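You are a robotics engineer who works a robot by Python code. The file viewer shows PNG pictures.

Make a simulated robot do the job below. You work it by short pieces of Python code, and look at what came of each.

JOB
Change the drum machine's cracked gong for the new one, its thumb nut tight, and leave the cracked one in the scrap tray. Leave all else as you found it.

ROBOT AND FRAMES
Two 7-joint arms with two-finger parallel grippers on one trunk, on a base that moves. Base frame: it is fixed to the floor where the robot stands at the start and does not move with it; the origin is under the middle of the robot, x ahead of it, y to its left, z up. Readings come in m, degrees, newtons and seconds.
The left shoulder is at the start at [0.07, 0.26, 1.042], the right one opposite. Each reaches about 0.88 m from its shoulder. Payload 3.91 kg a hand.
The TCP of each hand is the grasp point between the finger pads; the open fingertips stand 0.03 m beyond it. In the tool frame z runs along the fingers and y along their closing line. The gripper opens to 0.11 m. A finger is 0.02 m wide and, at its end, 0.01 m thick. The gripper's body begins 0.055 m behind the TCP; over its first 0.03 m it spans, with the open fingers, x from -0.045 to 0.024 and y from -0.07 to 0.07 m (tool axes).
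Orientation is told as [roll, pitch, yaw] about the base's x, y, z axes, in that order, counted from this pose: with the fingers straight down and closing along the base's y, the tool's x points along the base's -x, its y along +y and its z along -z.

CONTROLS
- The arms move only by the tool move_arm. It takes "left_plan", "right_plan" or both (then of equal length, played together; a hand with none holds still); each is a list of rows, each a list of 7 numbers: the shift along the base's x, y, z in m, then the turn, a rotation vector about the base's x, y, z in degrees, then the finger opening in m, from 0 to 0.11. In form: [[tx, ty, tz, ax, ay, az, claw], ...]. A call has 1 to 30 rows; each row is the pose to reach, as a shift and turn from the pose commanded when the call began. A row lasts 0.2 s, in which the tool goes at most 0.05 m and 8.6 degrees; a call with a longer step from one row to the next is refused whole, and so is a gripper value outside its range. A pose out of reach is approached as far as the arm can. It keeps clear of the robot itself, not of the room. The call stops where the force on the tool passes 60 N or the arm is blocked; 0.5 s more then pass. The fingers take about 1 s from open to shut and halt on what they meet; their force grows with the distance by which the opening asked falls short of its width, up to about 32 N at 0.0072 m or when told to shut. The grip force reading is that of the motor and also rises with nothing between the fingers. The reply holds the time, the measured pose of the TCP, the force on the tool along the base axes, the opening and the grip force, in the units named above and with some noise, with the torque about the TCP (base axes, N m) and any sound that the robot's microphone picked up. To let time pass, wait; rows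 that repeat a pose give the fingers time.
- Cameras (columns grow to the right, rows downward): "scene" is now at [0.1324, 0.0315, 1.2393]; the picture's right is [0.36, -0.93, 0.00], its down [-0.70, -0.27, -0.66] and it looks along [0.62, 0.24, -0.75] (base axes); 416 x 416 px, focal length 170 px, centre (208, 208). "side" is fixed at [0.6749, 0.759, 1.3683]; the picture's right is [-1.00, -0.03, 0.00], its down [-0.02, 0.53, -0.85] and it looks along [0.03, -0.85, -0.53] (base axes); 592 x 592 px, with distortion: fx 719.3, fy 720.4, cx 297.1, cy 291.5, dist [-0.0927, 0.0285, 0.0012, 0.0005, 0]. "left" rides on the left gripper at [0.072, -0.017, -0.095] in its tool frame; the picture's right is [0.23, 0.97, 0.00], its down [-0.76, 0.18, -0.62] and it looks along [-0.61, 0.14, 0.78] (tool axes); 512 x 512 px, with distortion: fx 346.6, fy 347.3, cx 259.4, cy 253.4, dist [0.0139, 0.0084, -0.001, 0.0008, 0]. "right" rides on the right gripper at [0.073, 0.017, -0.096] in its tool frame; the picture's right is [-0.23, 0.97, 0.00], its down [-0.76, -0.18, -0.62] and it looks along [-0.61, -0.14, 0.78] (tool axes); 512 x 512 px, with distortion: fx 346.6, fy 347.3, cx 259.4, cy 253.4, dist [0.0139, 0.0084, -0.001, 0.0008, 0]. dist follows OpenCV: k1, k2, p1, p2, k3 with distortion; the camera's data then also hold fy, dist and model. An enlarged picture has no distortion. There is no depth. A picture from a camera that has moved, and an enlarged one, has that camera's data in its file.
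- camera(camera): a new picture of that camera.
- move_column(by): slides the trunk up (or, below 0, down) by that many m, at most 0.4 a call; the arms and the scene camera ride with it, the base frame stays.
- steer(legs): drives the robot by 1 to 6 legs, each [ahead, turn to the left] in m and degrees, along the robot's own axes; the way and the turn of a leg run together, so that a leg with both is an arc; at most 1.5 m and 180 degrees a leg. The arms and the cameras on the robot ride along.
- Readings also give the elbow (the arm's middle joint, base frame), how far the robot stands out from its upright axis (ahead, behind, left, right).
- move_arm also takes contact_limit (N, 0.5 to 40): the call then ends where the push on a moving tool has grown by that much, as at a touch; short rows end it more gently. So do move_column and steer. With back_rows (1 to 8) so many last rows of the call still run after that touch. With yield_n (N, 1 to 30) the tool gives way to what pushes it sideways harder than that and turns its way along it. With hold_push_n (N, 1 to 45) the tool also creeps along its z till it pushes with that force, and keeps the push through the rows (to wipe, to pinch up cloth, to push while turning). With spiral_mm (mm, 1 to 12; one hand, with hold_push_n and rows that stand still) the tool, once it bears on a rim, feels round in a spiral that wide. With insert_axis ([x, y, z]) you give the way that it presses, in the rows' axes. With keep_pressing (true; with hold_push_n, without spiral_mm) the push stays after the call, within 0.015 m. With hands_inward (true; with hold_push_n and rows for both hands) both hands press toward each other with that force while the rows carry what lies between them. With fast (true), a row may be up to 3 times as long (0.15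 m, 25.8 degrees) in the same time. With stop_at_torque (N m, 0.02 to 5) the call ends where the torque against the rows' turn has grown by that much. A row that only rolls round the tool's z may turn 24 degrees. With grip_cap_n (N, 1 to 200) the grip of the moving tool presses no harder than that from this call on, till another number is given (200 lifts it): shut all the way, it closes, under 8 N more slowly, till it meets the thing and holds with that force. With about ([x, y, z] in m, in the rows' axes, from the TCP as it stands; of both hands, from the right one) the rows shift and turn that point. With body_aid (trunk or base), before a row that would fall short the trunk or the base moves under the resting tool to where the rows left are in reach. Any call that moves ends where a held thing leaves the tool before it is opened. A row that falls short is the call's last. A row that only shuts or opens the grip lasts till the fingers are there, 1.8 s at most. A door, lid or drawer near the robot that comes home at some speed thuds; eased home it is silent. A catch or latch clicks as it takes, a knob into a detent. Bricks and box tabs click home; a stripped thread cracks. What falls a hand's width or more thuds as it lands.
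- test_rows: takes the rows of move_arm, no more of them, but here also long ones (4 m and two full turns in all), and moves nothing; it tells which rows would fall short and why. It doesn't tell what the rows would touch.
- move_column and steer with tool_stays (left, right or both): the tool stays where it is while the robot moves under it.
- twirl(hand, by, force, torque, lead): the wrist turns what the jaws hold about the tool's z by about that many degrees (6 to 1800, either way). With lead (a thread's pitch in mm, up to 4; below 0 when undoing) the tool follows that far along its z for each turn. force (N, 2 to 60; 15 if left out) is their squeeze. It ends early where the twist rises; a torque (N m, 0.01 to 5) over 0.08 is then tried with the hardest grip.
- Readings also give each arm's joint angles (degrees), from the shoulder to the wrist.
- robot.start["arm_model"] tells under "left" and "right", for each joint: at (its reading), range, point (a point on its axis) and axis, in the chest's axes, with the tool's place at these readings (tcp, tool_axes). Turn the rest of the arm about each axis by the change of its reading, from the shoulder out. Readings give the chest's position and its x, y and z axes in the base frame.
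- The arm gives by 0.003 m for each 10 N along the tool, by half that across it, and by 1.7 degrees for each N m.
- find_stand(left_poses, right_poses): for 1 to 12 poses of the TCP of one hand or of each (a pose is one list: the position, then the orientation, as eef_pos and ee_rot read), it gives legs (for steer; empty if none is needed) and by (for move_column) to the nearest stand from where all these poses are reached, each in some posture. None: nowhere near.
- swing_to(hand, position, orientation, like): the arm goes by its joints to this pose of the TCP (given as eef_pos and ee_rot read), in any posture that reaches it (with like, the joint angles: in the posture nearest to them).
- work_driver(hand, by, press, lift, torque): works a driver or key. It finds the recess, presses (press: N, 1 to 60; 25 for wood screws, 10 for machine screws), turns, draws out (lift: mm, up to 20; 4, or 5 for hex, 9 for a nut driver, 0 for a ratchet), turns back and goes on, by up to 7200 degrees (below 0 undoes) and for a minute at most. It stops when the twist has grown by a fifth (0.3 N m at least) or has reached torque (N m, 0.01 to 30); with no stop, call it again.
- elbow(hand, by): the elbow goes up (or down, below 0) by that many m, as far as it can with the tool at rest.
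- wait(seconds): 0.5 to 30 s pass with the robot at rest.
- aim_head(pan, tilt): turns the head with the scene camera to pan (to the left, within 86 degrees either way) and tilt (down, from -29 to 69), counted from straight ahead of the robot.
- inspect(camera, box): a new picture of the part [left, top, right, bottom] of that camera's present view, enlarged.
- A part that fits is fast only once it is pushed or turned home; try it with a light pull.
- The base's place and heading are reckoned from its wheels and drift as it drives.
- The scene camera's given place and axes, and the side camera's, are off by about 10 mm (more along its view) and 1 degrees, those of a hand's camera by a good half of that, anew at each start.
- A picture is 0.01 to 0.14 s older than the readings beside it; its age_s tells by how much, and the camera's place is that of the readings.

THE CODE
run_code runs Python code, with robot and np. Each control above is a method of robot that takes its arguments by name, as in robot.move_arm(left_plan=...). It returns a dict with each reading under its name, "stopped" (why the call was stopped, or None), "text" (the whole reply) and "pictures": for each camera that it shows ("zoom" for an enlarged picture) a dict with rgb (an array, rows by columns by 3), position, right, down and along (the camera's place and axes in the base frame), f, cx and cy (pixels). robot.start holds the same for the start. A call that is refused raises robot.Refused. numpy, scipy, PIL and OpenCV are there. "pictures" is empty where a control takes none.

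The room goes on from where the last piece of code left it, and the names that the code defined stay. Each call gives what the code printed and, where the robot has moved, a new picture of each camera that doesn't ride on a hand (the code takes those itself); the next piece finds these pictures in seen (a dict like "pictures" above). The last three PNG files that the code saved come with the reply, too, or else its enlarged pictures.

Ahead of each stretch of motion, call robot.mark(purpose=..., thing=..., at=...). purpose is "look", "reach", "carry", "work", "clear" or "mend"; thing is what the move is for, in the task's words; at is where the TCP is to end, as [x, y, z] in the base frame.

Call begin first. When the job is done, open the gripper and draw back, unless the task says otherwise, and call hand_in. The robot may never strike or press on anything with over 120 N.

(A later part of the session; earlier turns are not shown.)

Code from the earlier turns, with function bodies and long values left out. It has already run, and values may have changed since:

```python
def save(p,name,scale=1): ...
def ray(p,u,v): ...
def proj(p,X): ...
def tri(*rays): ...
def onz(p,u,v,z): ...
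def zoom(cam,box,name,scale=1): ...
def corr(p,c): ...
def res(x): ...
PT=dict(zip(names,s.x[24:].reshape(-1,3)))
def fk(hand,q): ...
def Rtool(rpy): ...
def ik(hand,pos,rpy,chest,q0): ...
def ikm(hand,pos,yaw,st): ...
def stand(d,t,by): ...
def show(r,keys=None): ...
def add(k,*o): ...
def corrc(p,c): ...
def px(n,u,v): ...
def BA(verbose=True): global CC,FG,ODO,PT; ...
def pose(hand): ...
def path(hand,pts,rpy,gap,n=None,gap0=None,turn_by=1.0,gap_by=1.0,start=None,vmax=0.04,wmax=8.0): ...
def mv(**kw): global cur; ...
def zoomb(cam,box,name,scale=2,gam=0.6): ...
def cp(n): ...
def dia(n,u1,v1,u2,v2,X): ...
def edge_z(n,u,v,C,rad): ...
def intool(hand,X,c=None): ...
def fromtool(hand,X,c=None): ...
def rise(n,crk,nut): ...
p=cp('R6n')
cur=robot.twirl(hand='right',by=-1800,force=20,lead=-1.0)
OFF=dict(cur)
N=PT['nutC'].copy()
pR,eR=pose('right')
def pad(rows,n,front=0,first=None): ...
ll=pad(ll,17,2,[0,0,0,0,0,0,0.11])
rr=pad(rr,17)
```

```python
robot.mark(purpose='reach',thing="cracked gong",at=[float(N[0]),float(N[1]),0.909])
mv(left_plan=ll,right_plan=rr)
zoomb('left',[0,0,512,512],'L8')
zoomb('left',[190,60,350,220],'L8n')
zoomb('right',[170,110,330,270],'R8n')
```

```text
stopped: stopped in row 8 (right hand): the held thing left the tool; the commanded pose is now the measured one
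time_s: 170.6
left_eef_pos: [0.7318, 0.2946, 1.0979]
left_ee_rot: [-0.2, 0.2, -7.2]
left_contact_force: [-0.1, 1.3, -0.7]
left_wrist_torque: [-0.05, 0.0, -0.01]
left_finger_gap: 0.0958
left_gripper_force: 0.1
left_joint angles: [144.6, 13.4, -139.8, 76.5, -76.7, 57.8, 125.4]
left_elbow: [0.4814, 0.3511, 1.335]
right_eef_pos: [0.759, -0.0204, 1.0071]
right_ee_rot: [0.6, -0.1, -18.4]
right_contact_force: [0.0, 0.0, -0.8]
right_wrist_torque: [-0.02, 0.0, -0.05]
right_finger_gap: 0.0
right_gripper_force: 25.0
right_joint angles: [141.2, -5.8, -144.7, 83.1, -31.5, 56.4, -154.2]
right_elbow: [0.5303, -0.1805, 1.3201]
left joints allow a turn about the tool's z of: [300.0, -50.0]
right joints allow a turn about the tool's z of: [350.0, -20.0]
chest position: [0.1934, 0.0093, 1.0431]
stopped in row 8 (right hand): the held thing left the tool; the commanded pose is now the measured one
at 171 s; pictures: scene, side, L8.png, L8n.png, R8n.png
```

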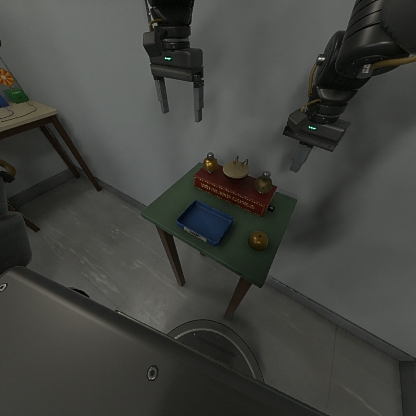

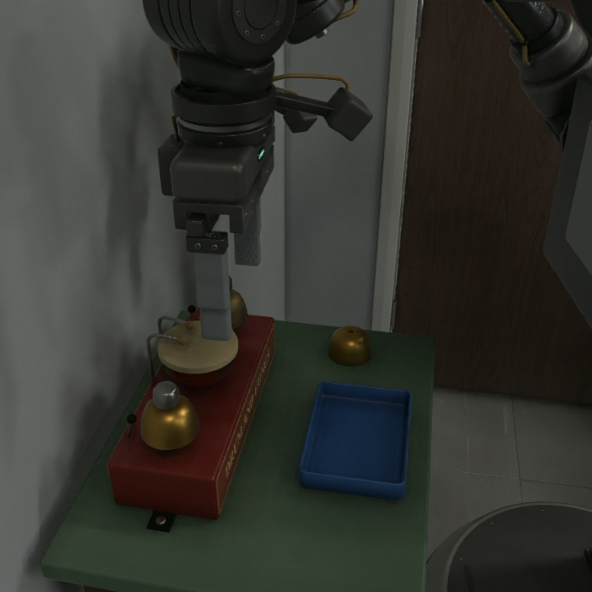

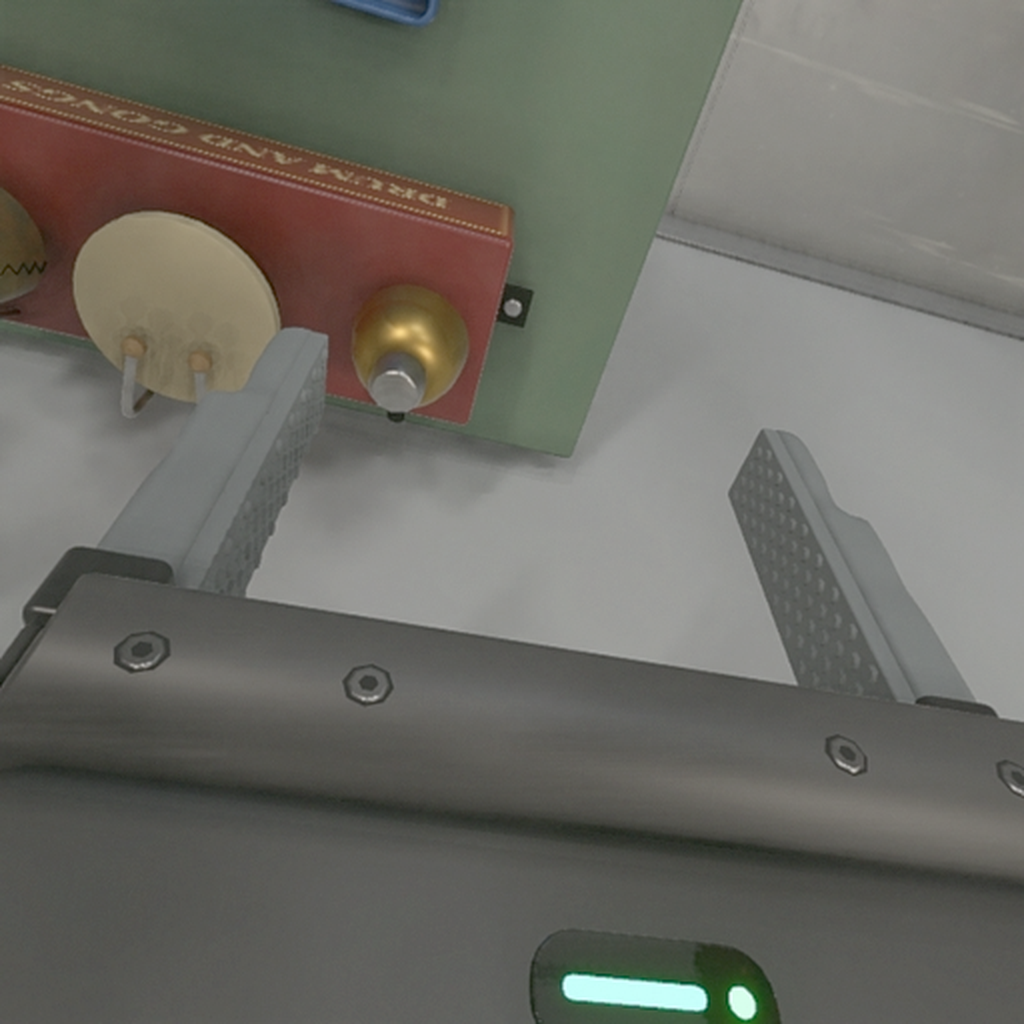

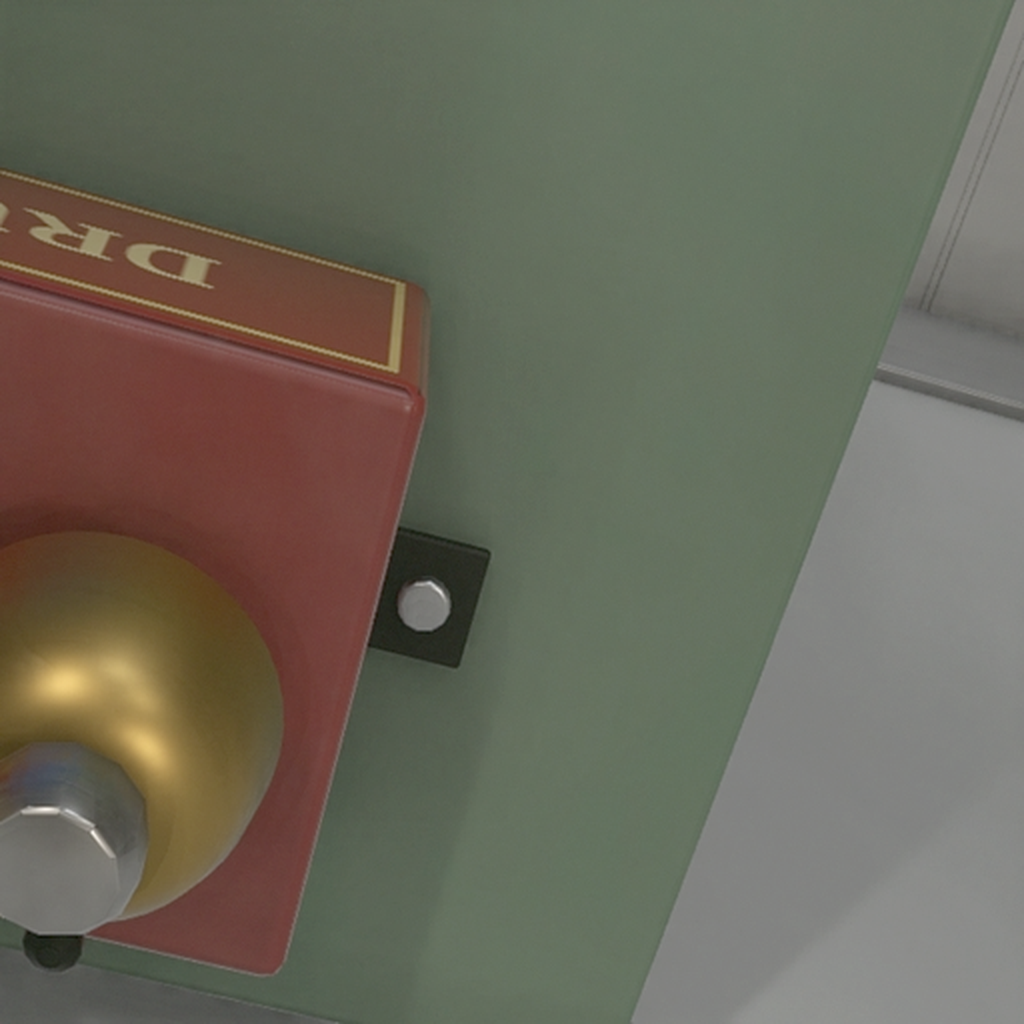

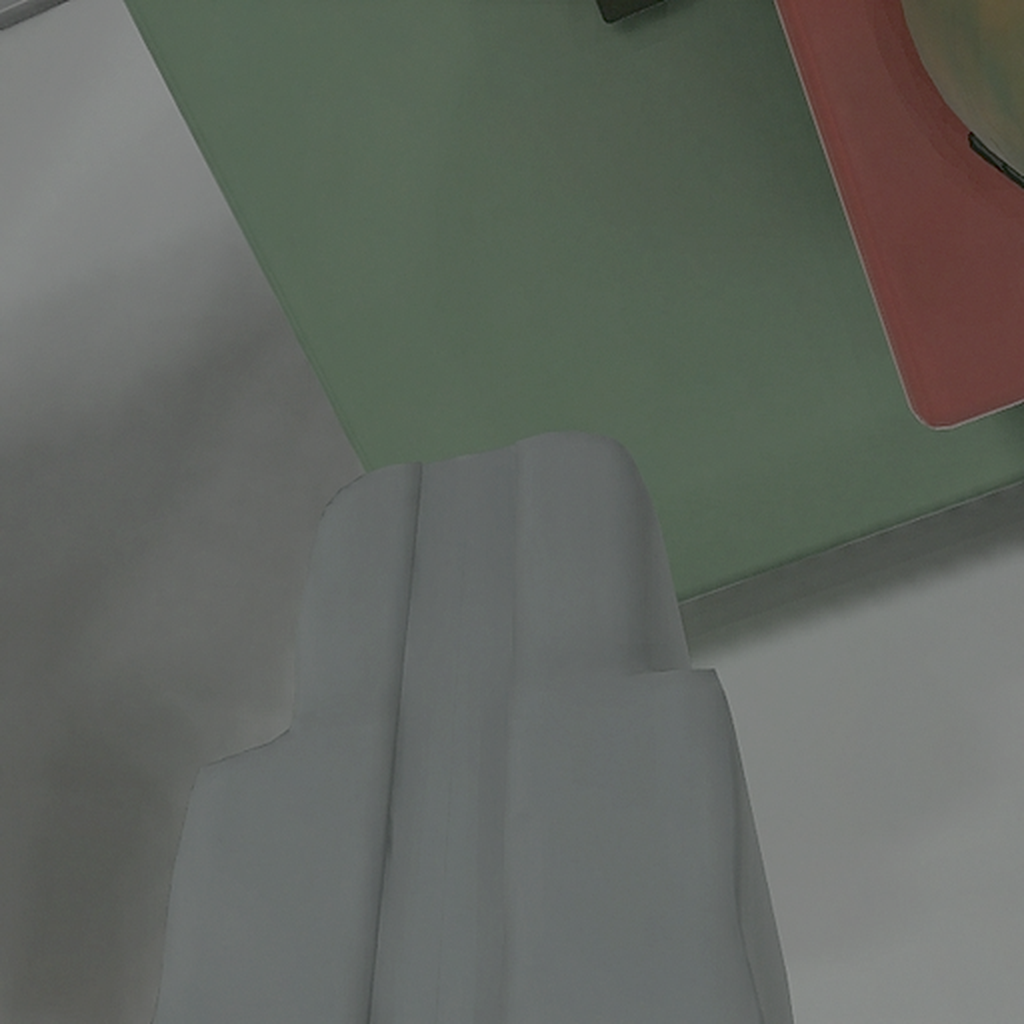

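```python
zoomb('scene',[240,160,290,210],'H8',2)
zoomb('right',[0,0,512,512],'R8')
zoomb('right',[320,60,480,220],'R8n')
```

```text
at 171 s; pictures: H8.png, R8.png, R8n.png
```

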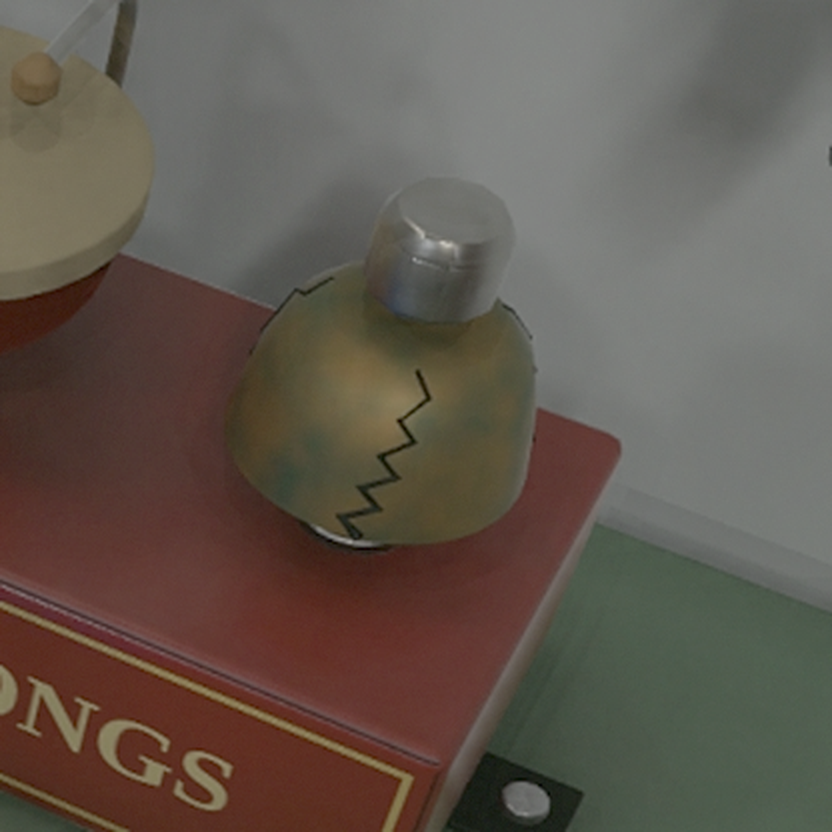

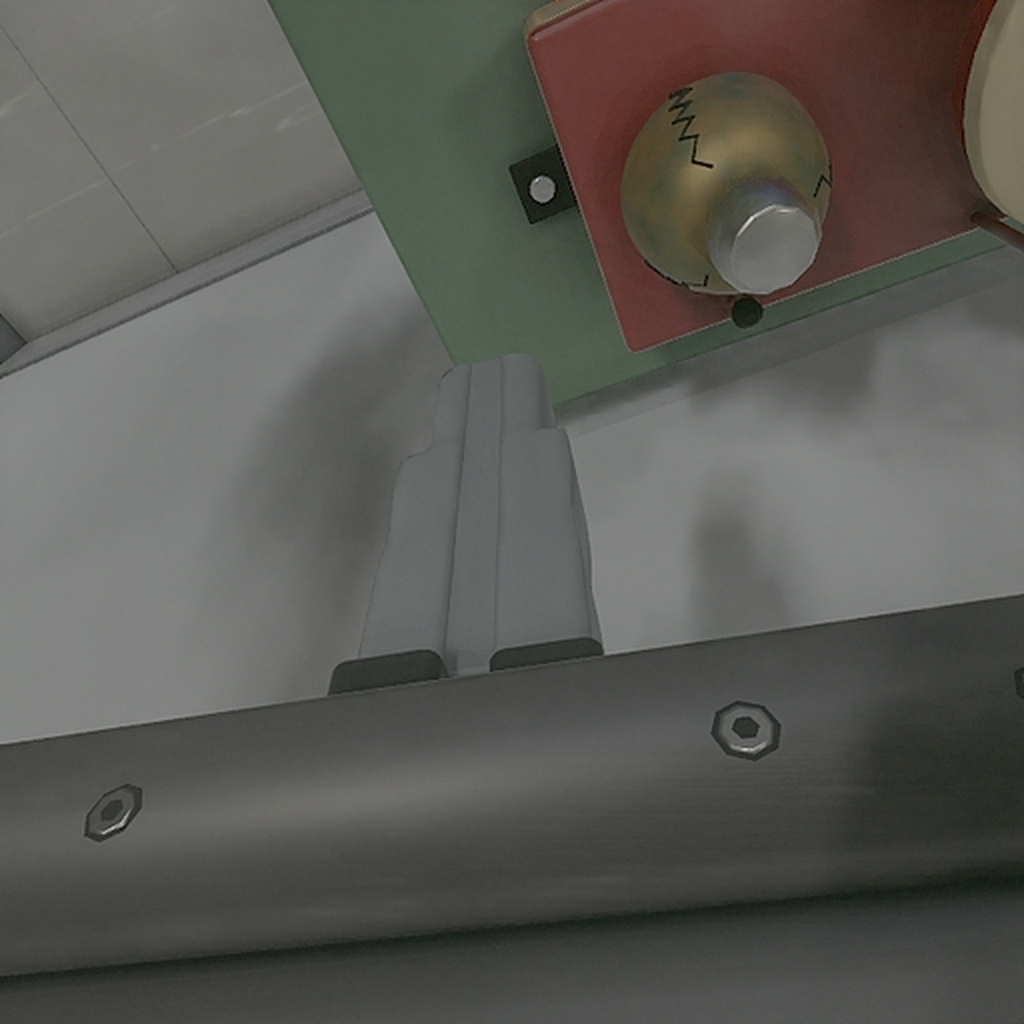

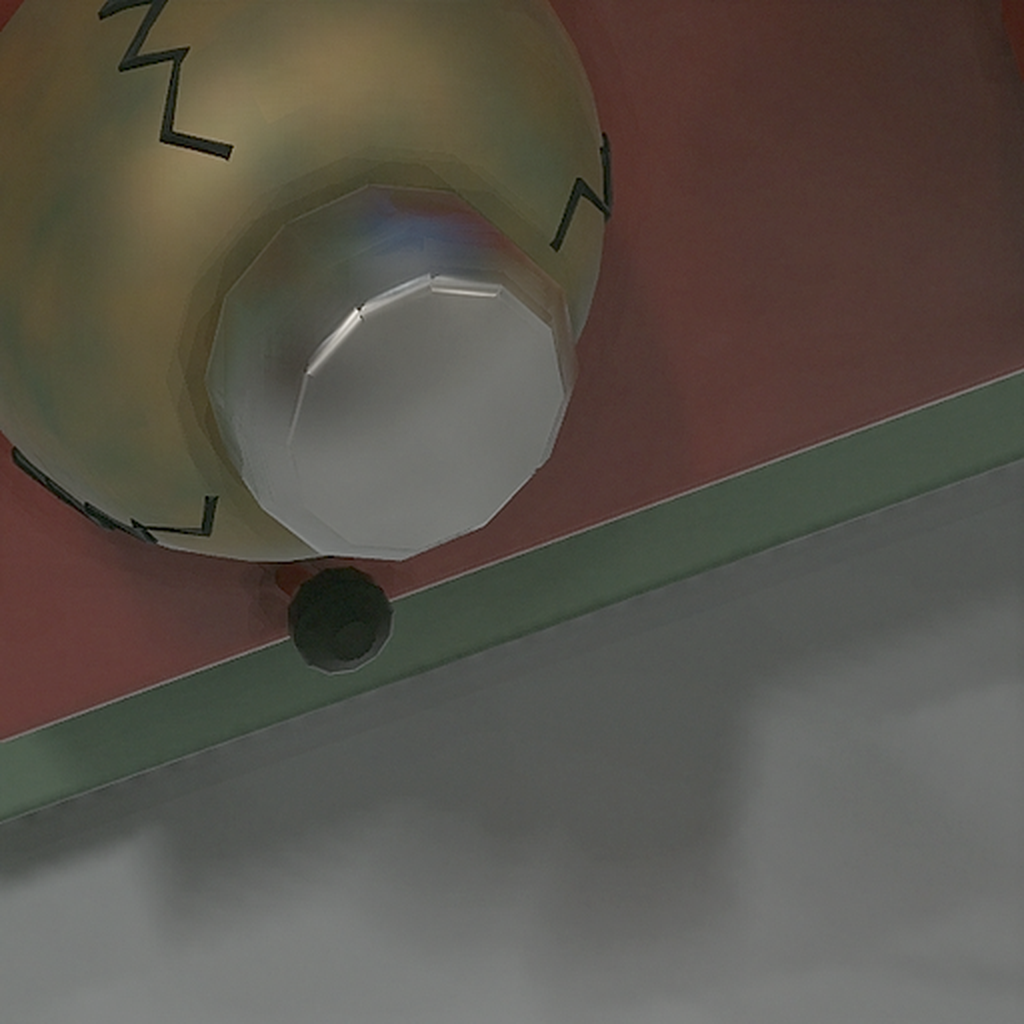

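```python
print(rise('R8n',{'crk':(230,153),'crk2':(555,247),'crk3':(212,497)},(427,420)))
print('H6',rise('H6',{'crk':(401,365)},(434,203)))
print('H7',rise('H7',{'crk':(401,366)},(443,177)))
print('H8',rise('H8',{'crk':(418,371)},(452,208)))
print('H2',rise('H2',{'crk':(737,348)},(747,287)))
print('H7 stud foot',rise('H7',{'crk':(401,366)},(401,303)))
print(OFF['text'])
```

```text
(array([ 0.0001, -0.0003,  0.    ]), array([0.777 , 0.0442, 0.9334]))
H6 (array([-0.0005, -0.0007,  0.    ]), array([0.777 , 0.0444, 0.9328]))
H7 (array([-0.0005, -0.0009,  0.    ]), array([0.777 , 0.0444, 0.9387]))
H8 (array([-0.0003, -0.0006,  0.    ]), array([0.777 , 0.0444, 0.933 ]))
H2 (array([-0.0006, -0.0007,  0.    ]), array([0.777 , 0.0448, 0.9269]))
H7 stud foot (array([-0.0005, -0.0009,  0.    ]), array([0.777 , 0.0446, 0.9101]))
time_s: 168.7
left_eef_pos: [0.7207, 0.3564, 1.1052]
left_ee_rot: [0.0, 0.0, 2.9]
left_contact_force: [0.1, 0.3, -0.4]
left_wrist_torque: [-0.01, 0.01, 0.01]
left_finger_gap: 0.1099
left_gripper_force: 0.0
left_joint angles: [145.4, 19.4, -141.4, 75.1, -83.6, 55.1, 124.3]
left_elbow: [0.468, 0.3869, 1.3256]
right_eef_pos: [0.7765, 0.0425, 0.9568]
right_ee_rot: [0.7, 0.1, -18.4]
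right_contact_force: [0.8, -0.5, -0.8]
right_wrist_torque: [0.01, -0.02, -0.02]
right_finger_gap: 0.0245
right_gripper_force: 18.3
right_joint angles: [132.6, -14.4, -144.1, 71.8, -31.8, 56.8, -151.5]
right_elbow: [0.5538, -0.1232, 1.2686]
trunk travel left (down, up): [-0.553, 0.387]
robot x, y, heading: [0.1912, 0.005, 2.9]
stands out: [0.632, 0.284, 0.449, 0.329]
chest position: [0.1939, 0.0062, 1.0428]
chest axes: [[0.9987, 0.0512, -0.0004], [-0.0512, 0.9987, -0.0001], [0.0004, 0.0001, 1.0]]
head pan, tilt: [20.9, 48.8]
fingers rolled: -720.0
strokes: 5
stopped: it has come off its thread and is still held
at 171 s; pictures: none, as the robot has not moved
```

```python
robot.mark(purpose='mend',thing="thumb nut",at=[0.777,0.0442,0.950])
rows=path('right',[[0.775,0.038,0.992],[0.777,0.0442,0.972],[0.777,0.0442,0.950]],[0,0,-20],0.038,n=9,gap_by=0.15)
mv(right_plan=rows)
zoomb('right',[170,110,330,270],'R9n')
zoomb('scene',[240,160,290,210],'H9',2)
```

```text
stopped: None
time_s: 172.8
right_eef_pos: [0.7755, 0.0398, 0.9498]
right_ee_rot: [0.5, 0.1, -20.0]
right_contact_force: [-0.2, 0.5, -0.2]
right_wrist_torque: [-0.03, 0.04, 0.0]
right_finger_gap: 0.0379
right_gripper_force: 0.0
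right_joint angles: [132.1, -14.1, -144.4, 72.8, -31.4, 55.7, -149.7]
right_elbow: [0.5555, -0.1271, 1.2689]
right joints allow a turn about the tool's z of: [350.0, -20.0]
chest position: [0.1938, 0.0062, 1.0436]
at 173 s; pictures: scene, side, R9n.png, H9.png
```

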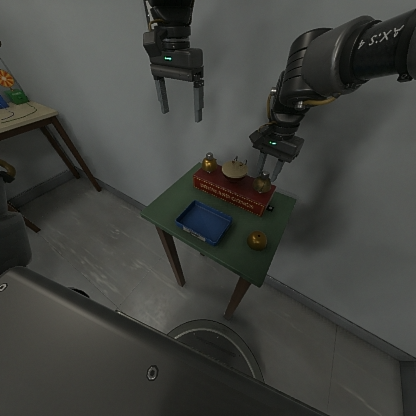

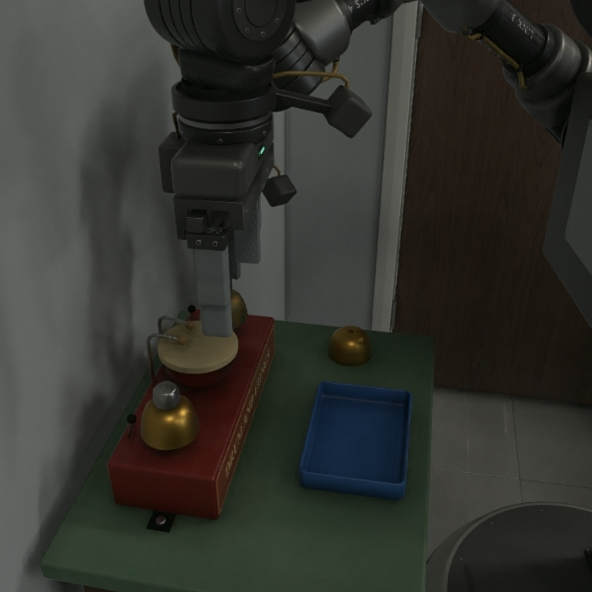

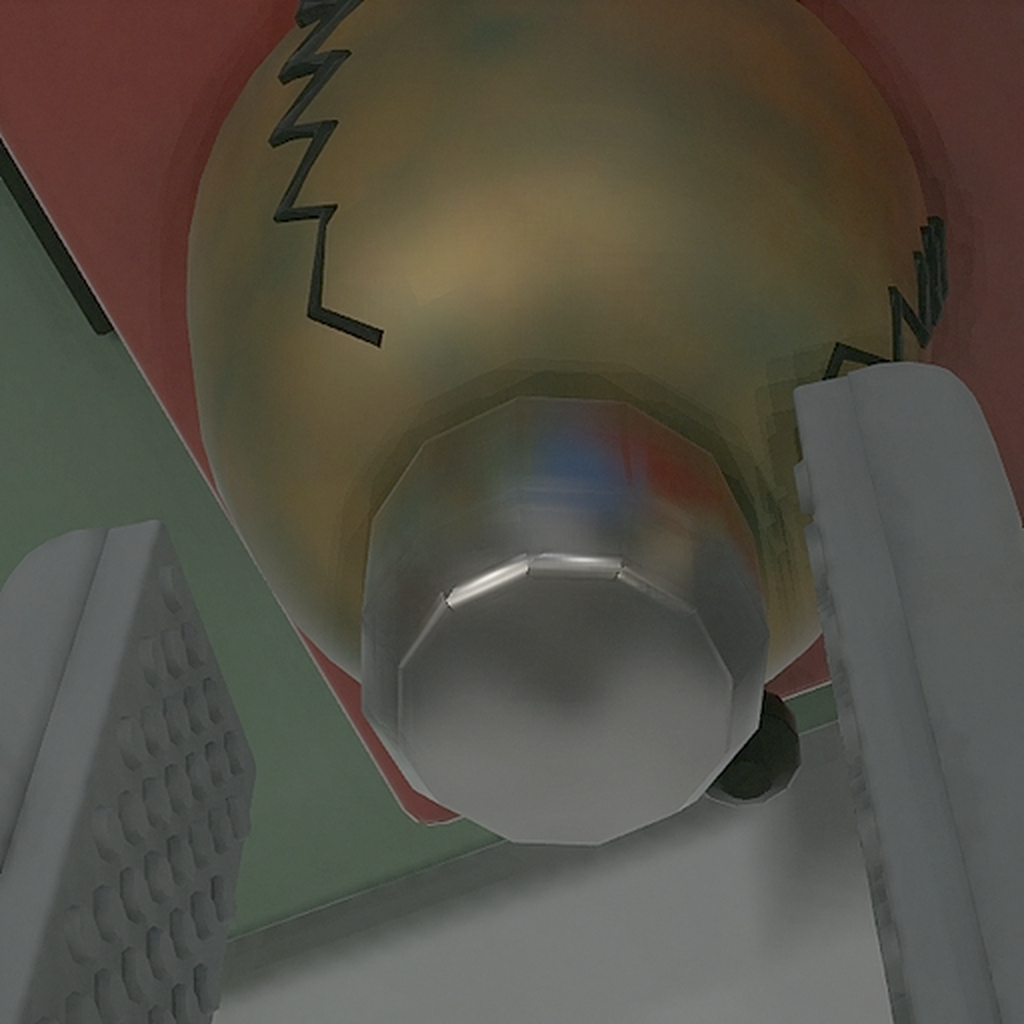

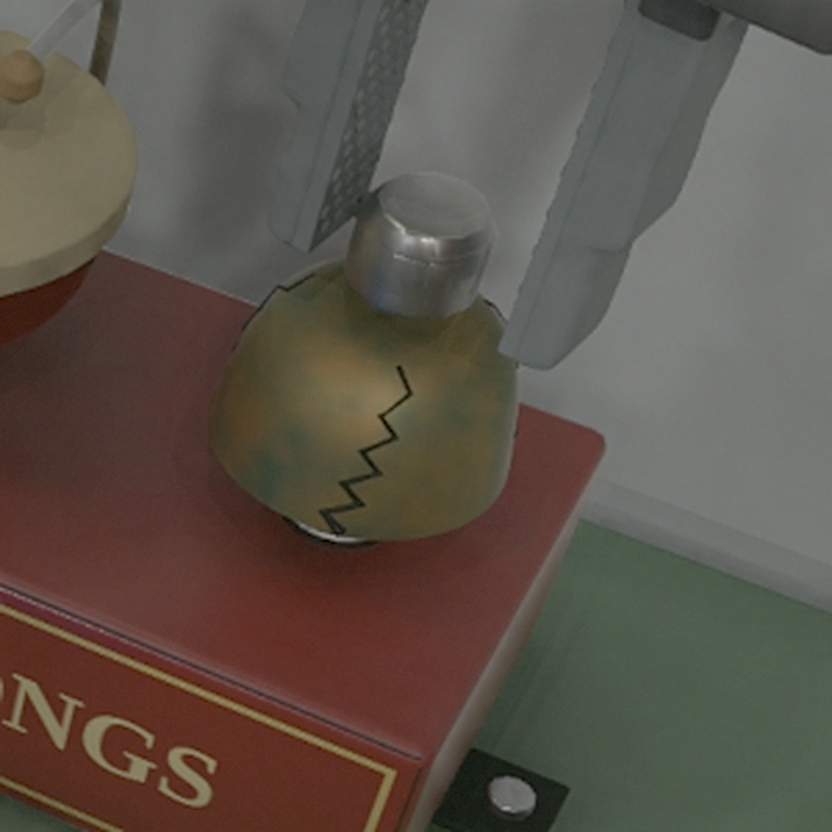

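```python
off,Xn=rise('R9n',{'crk':(381,338)},(567,708)); print(off,Xn)
Xm=onz(cp('R9n'),*px('R9n',567,708),0.9322); t=intool('right',Xm); print(Xm,t)
d=Rtool(cur['right_ee_rot'])@np.array([t[0],t[1],0]); print(d)
rows=[[d[0]*.6,d[1]*.6,-0.0006,0,0,0,0.038],[d[0],d[1],-0.001,0,0,0,0.038],[d[0],d[1],-0.001,0,0,0,0.0]]
mv(right_plan=rows,grip_cap_n=20)
zoomb('right',[170,110,330,270],'R10n')
```

```text
[-0.0003 -0.0005  0.    ] [0.777  0.0441 0.9328]
[0.777  0.0434 0.9322] [-0.0002  0.0037  0.0176]
[0.0015 0.0034 0.    ]
stopped: None
time_s: 174.5
right_eef_pos: [0.778, 0.0434, 0.9488]
right_ee_rot: [0.4, 0.2, -20.1]
right_contact_force: [-0.6, -0.5, 1.1]
right_wrist_torque: [-0.01, -0.01, -0.02]
right_finger_gap: 0.0244
right_gripper_force: 19.3
right_joint angles: [131.6, -14.8, -144.7, 71.6, -31.4, 56.4, -149.8]
right_elbow: [0.5561, -0.1218, 1.2639]
right joints allow a turn about the tool's z of: [350.0, -20.0]
chest position: [0.1938, 0.006, 1.0436]
at 175 s; pictures: scene, side, R10n.png
```

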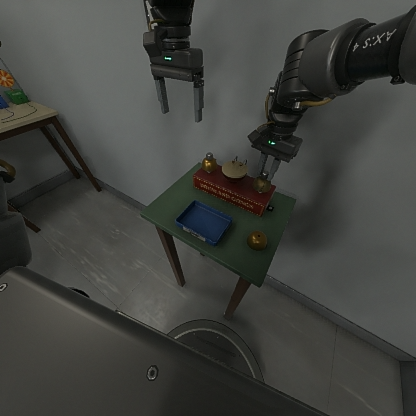

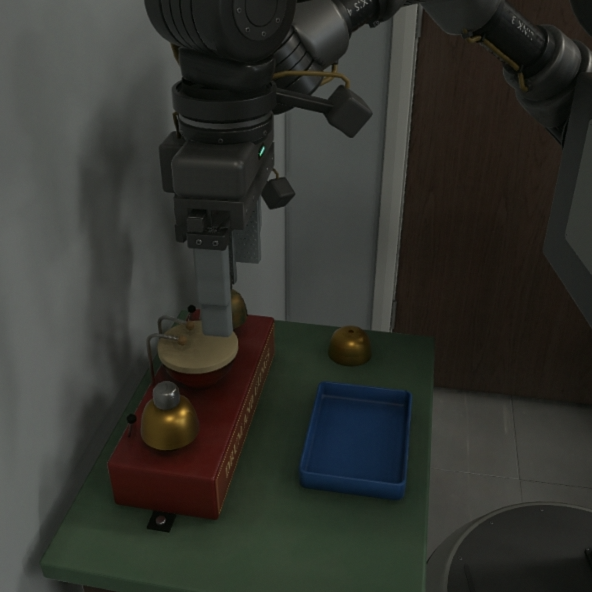

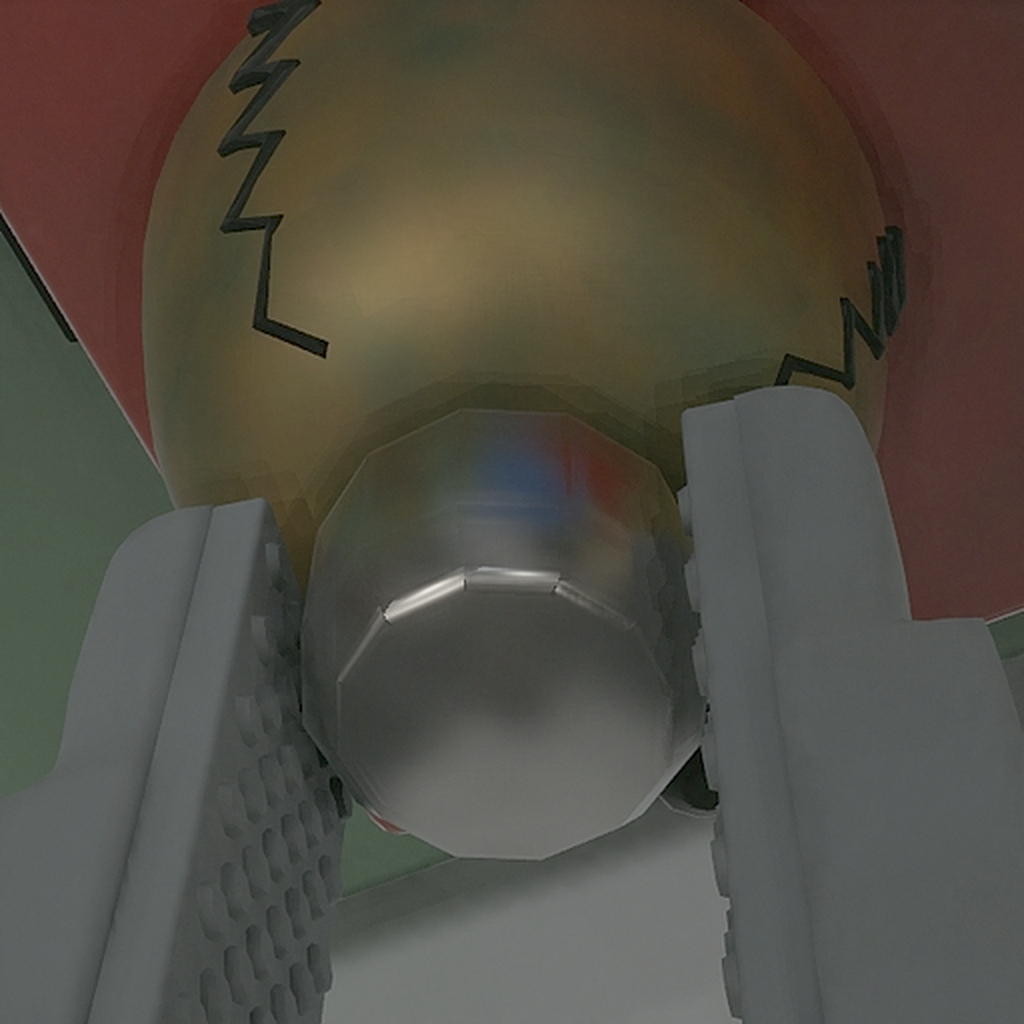

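```python
SEAT=dict(cur)
robot.mark(purpose='mend',thing="thumb nut",at=[0.778,0.0434,0.969])
rows=[[0,0,z,0,0,0,0.0] for z in (0.002,0.005,0.009,0.014,0.020)]
mv(right_plan=rows,contact_limit=8)
zoomb('right',[170,110,330,270],'R11n')
zoomb('scene',[240,160,290,210],'H11',2)
```

```text
stopped: stopped in row 3 (right hand): the force on the tool changed by as much as was asked; the commanded pose now lies on the row's line, as far along as the tool got
time_s: 175.7
right_eef_pos: [0.7772, 0.0436, 0.9487]
right_ee_rot: [0.4, 0.2, -20.1]
right_contact_force: [0.2, -0.8, -0.1]
right_wrist_torque: [-0.01, 0.0, 0.02]
right_finger_gap: 0.0244
right_gripper_force: 18.7
right_joint angles: [131.8, -14.7, -144.6, 71.9, -31.4, 56.3, -149.7]
right_elbow: [0.5567, -0.1227, 1.2661]
right joints allow a turn about the tool's z of: [350.0, -20.0]
chest position: [0.1943, 0.0063, 1.0436]
stopped in row 3 (right hand): the force on the tool changed by as much as was asked; the commanded pose now lies on the row's line, as far along as the tool got
at 176 s; pictures: scene, side, R11n.png, H11.png
```

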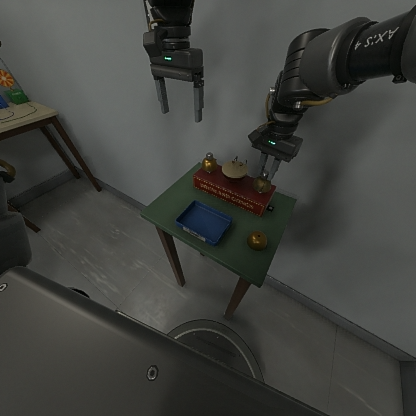

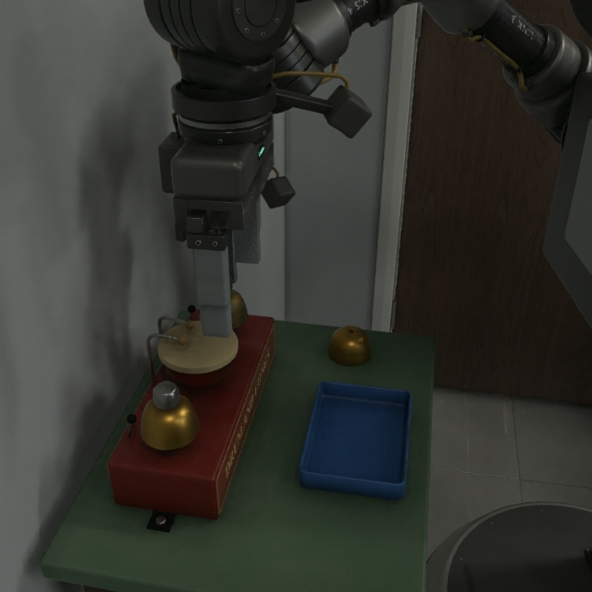

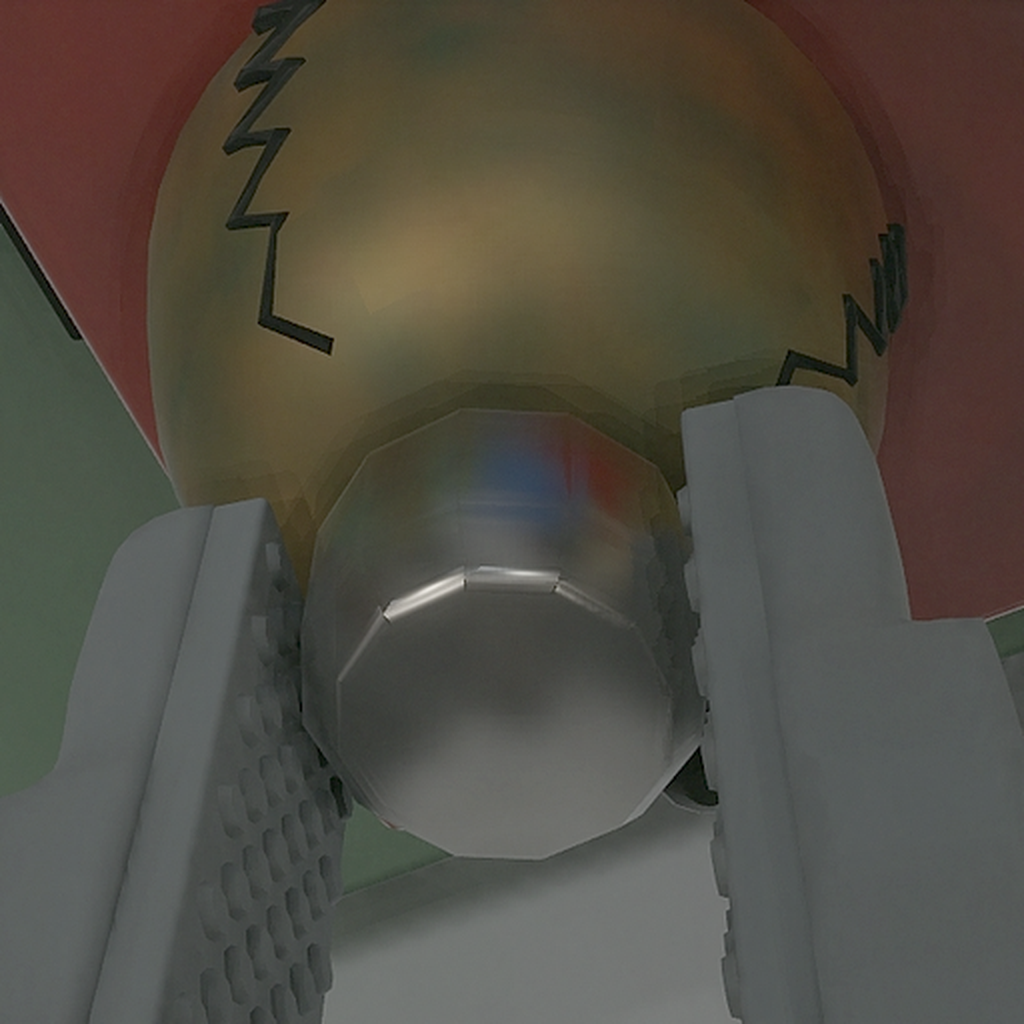

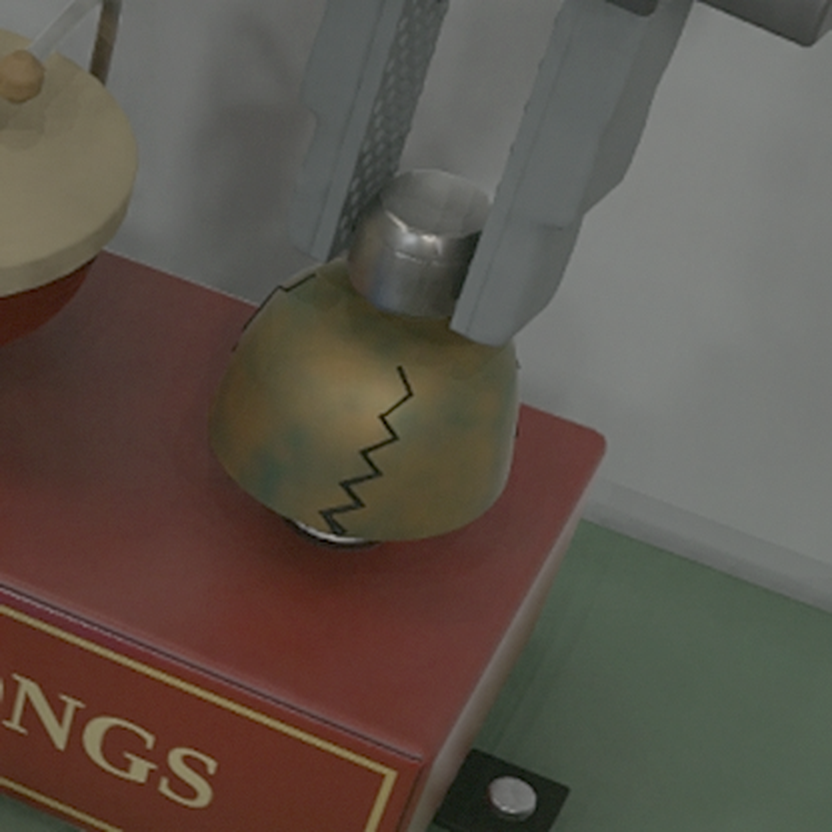

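```python
rows=[[0,0,z,0,0,a,0.0] for z,a in ((0.001,2),(0.0014,6),(0.0015,10),(0.0018,13),(0.004,15),(0.008,16),(0.014,17),(0.020,17.5))]
t=robot.test_rows(right_plan=rows)['text']; print(t)
if 'every row' in t:
    mv(right_plan=rows,contact_limit=10)
    zoomb('right',[170,110,330,270],'R12n')
    zoomb('scene',[240,160,290,210],'H12',2)
```

```text
every row is in reach
stopped: None
time_s: 177.8
right_eef_pos: [0.7801, 0.0439, 0.9688]
right_ee_rot: [-0.1, 0.0, -2.5]
right_contact_force: [-0.5, -0.4, -0.1]
right_wrist_torque: [0.02, 0.01, -0.02]
right_finger_gap: 0.0244
right_gripper_force: 19.0
right_joint angles: [133.9, -15.6, -147.1, 70.6, -27.8, 59.7, -165.3]
right_elbow: [0.5464, -0.1173, 1.2766]
right joints allow a turn about the tool's z of: [360.0, 0.0]
chest position: [0.1938, 0.0062, 1.0436]
at 178 s; pictures: scene, side, R12n.png, H12.png
```

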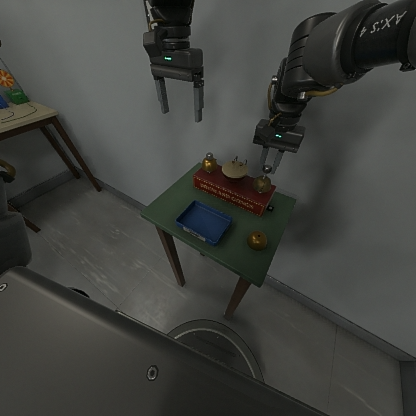

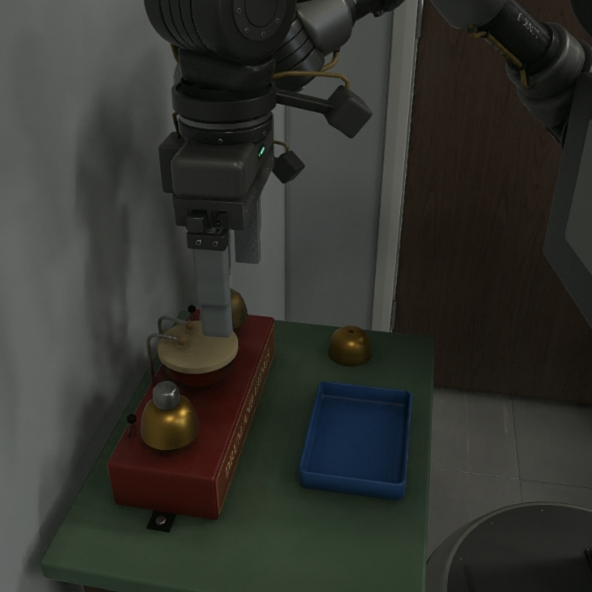

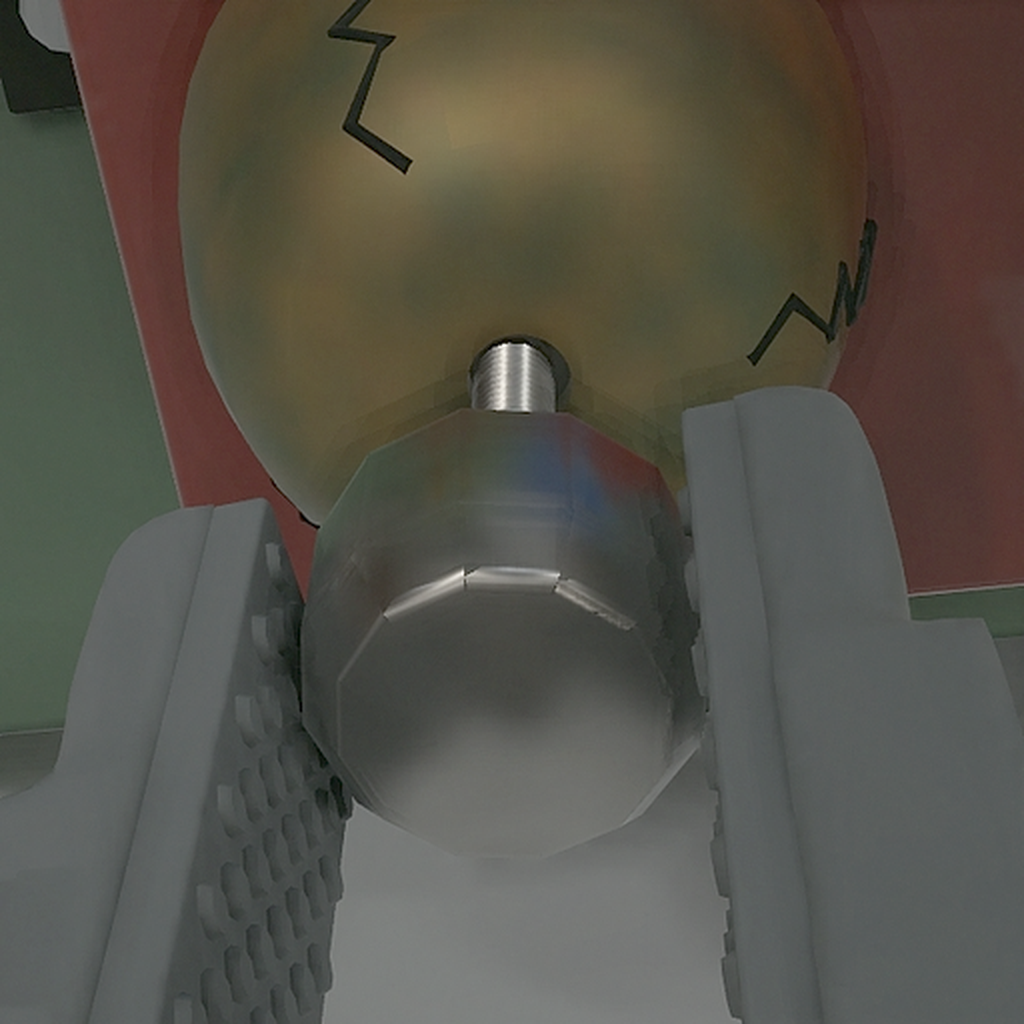

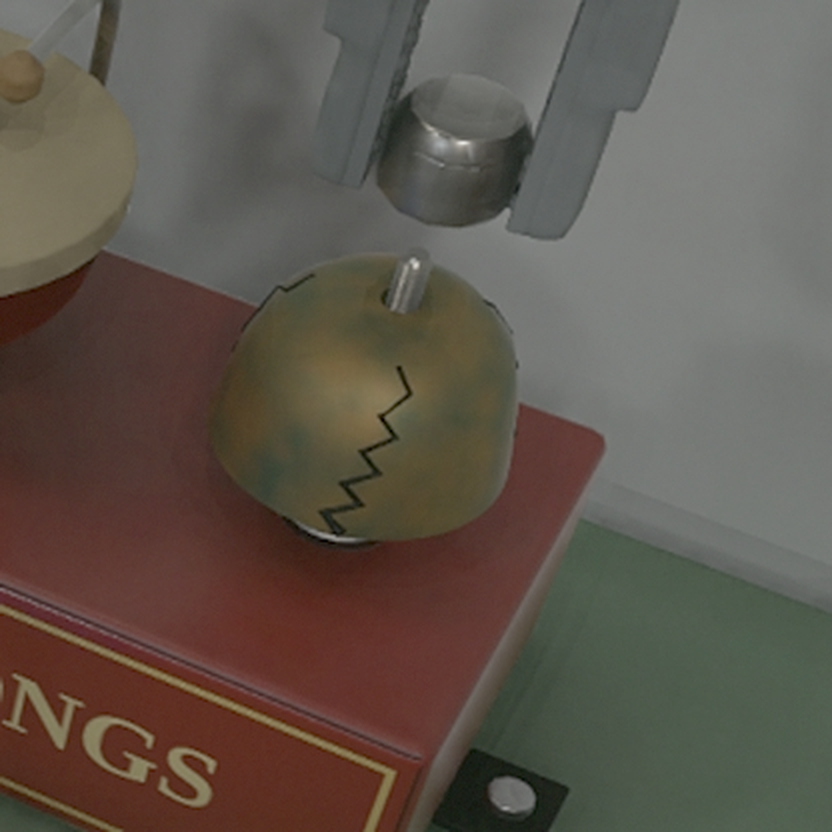

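```python
LIFT=dict(cur)
print('stud tip',rise('H12',{'crk':(400,367)},(418,252)),'foot',rise('H12',{'crk':(400,367)},(401,303)))
pR,eR=pose('right')
rr=path('right',[pR+[-0.004,-0.02,0.022],[0.70,-0.20,1.01]],[0,0,-20],0.0,gap0=0.0,n=13)
ll=path('left',[[0.757,0.16,1.06],[N[0],N[1],0.975]],[0,0,-55],0.074,n=14)
ll=pad(ll,16,2,[0,0,0,0,0,0,0.0958]); rr=pad(rr,16)
print(np.linalg.norm((np.array(ll)[:,:3]+pose('left')[0]-np.array(rr)[:,:3]-pR)[:,:2],axis=1))
t=robot.test_rows(left_plan=ll,right_plan=rr)['text']; print(t)
if 'every row' in t:
    robot.mark(purpose='reach',thing="cracked gong",at=[float(N[0]),float(N[1]),0.909])
    mv(left_plan=ll,right_plan=rr)
    zoomb('left',[0,0,512,512],'L13')
    zoomb('left',[190,60,350,220],'L13n')
    zoomb('right',[170,110,330,270],'R13n')
```

```text
stud tip (array([-0.0004, -0.0008,  0.    ]), array([0.777 , 0.0444, 0.9223])) foot (array([-0.0004, -0.0008,  0.    ]), array([0.777 , 0.0445, 0.9104]))
[0.254  0.2631 0.2752 0.2807 0.2787 0.2759 0.2752 0.2771 0.2816 0.2889
 0.2968 0.2958 0.2837 0.2681 0.259  0.256 ]
every row is in reach
stopped: None
time_s: 181.5
left_eef_pos: [0.778, 0.0447, 0.9726]
left_ee_rot: [-0.1, 0.1, -54.9]
left_contact_force: [0.0, 0.4, 0.2]
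left_wrist_torque: [-0.03, -0.03, -0.02]
left_finger_gap: 0.0741
left_gripper_force: 0.1
left_joint angles: [128.1, -11.1, -131.4, 65.3, -59.7, 53.7, 109.1]
left_elbow: [0.5535, 0.1884, 1.2552]
right_eef_pos: [0.6959, -0.2021, 1.0116]
right_ee_rot: [0.5, 0.0, -19.8]
right_contact_force: [0.1, 0.0, 0.4]
right_wrist_torque: [0.0, -0.02, 0.01]
right_finger_gap: 0.0244
right_gripper_force: 19.5
right_joint angles: [145.6, 23.0, -134.8, 106.8, -58.1, 42.7, -171.5]
right_elbow: [0.5014, -0.3647, 1.3248]
left joints allow a turn about the tool's z of: [300.0, -80.0]
right joints allow a turn about the tool's z of: [350.0, 0.0]
chest position: [0.1939, 0.0061, 1.0439]
at 182 s; pictures: scene, side, L13.png, L13n.png, R13n.png
```

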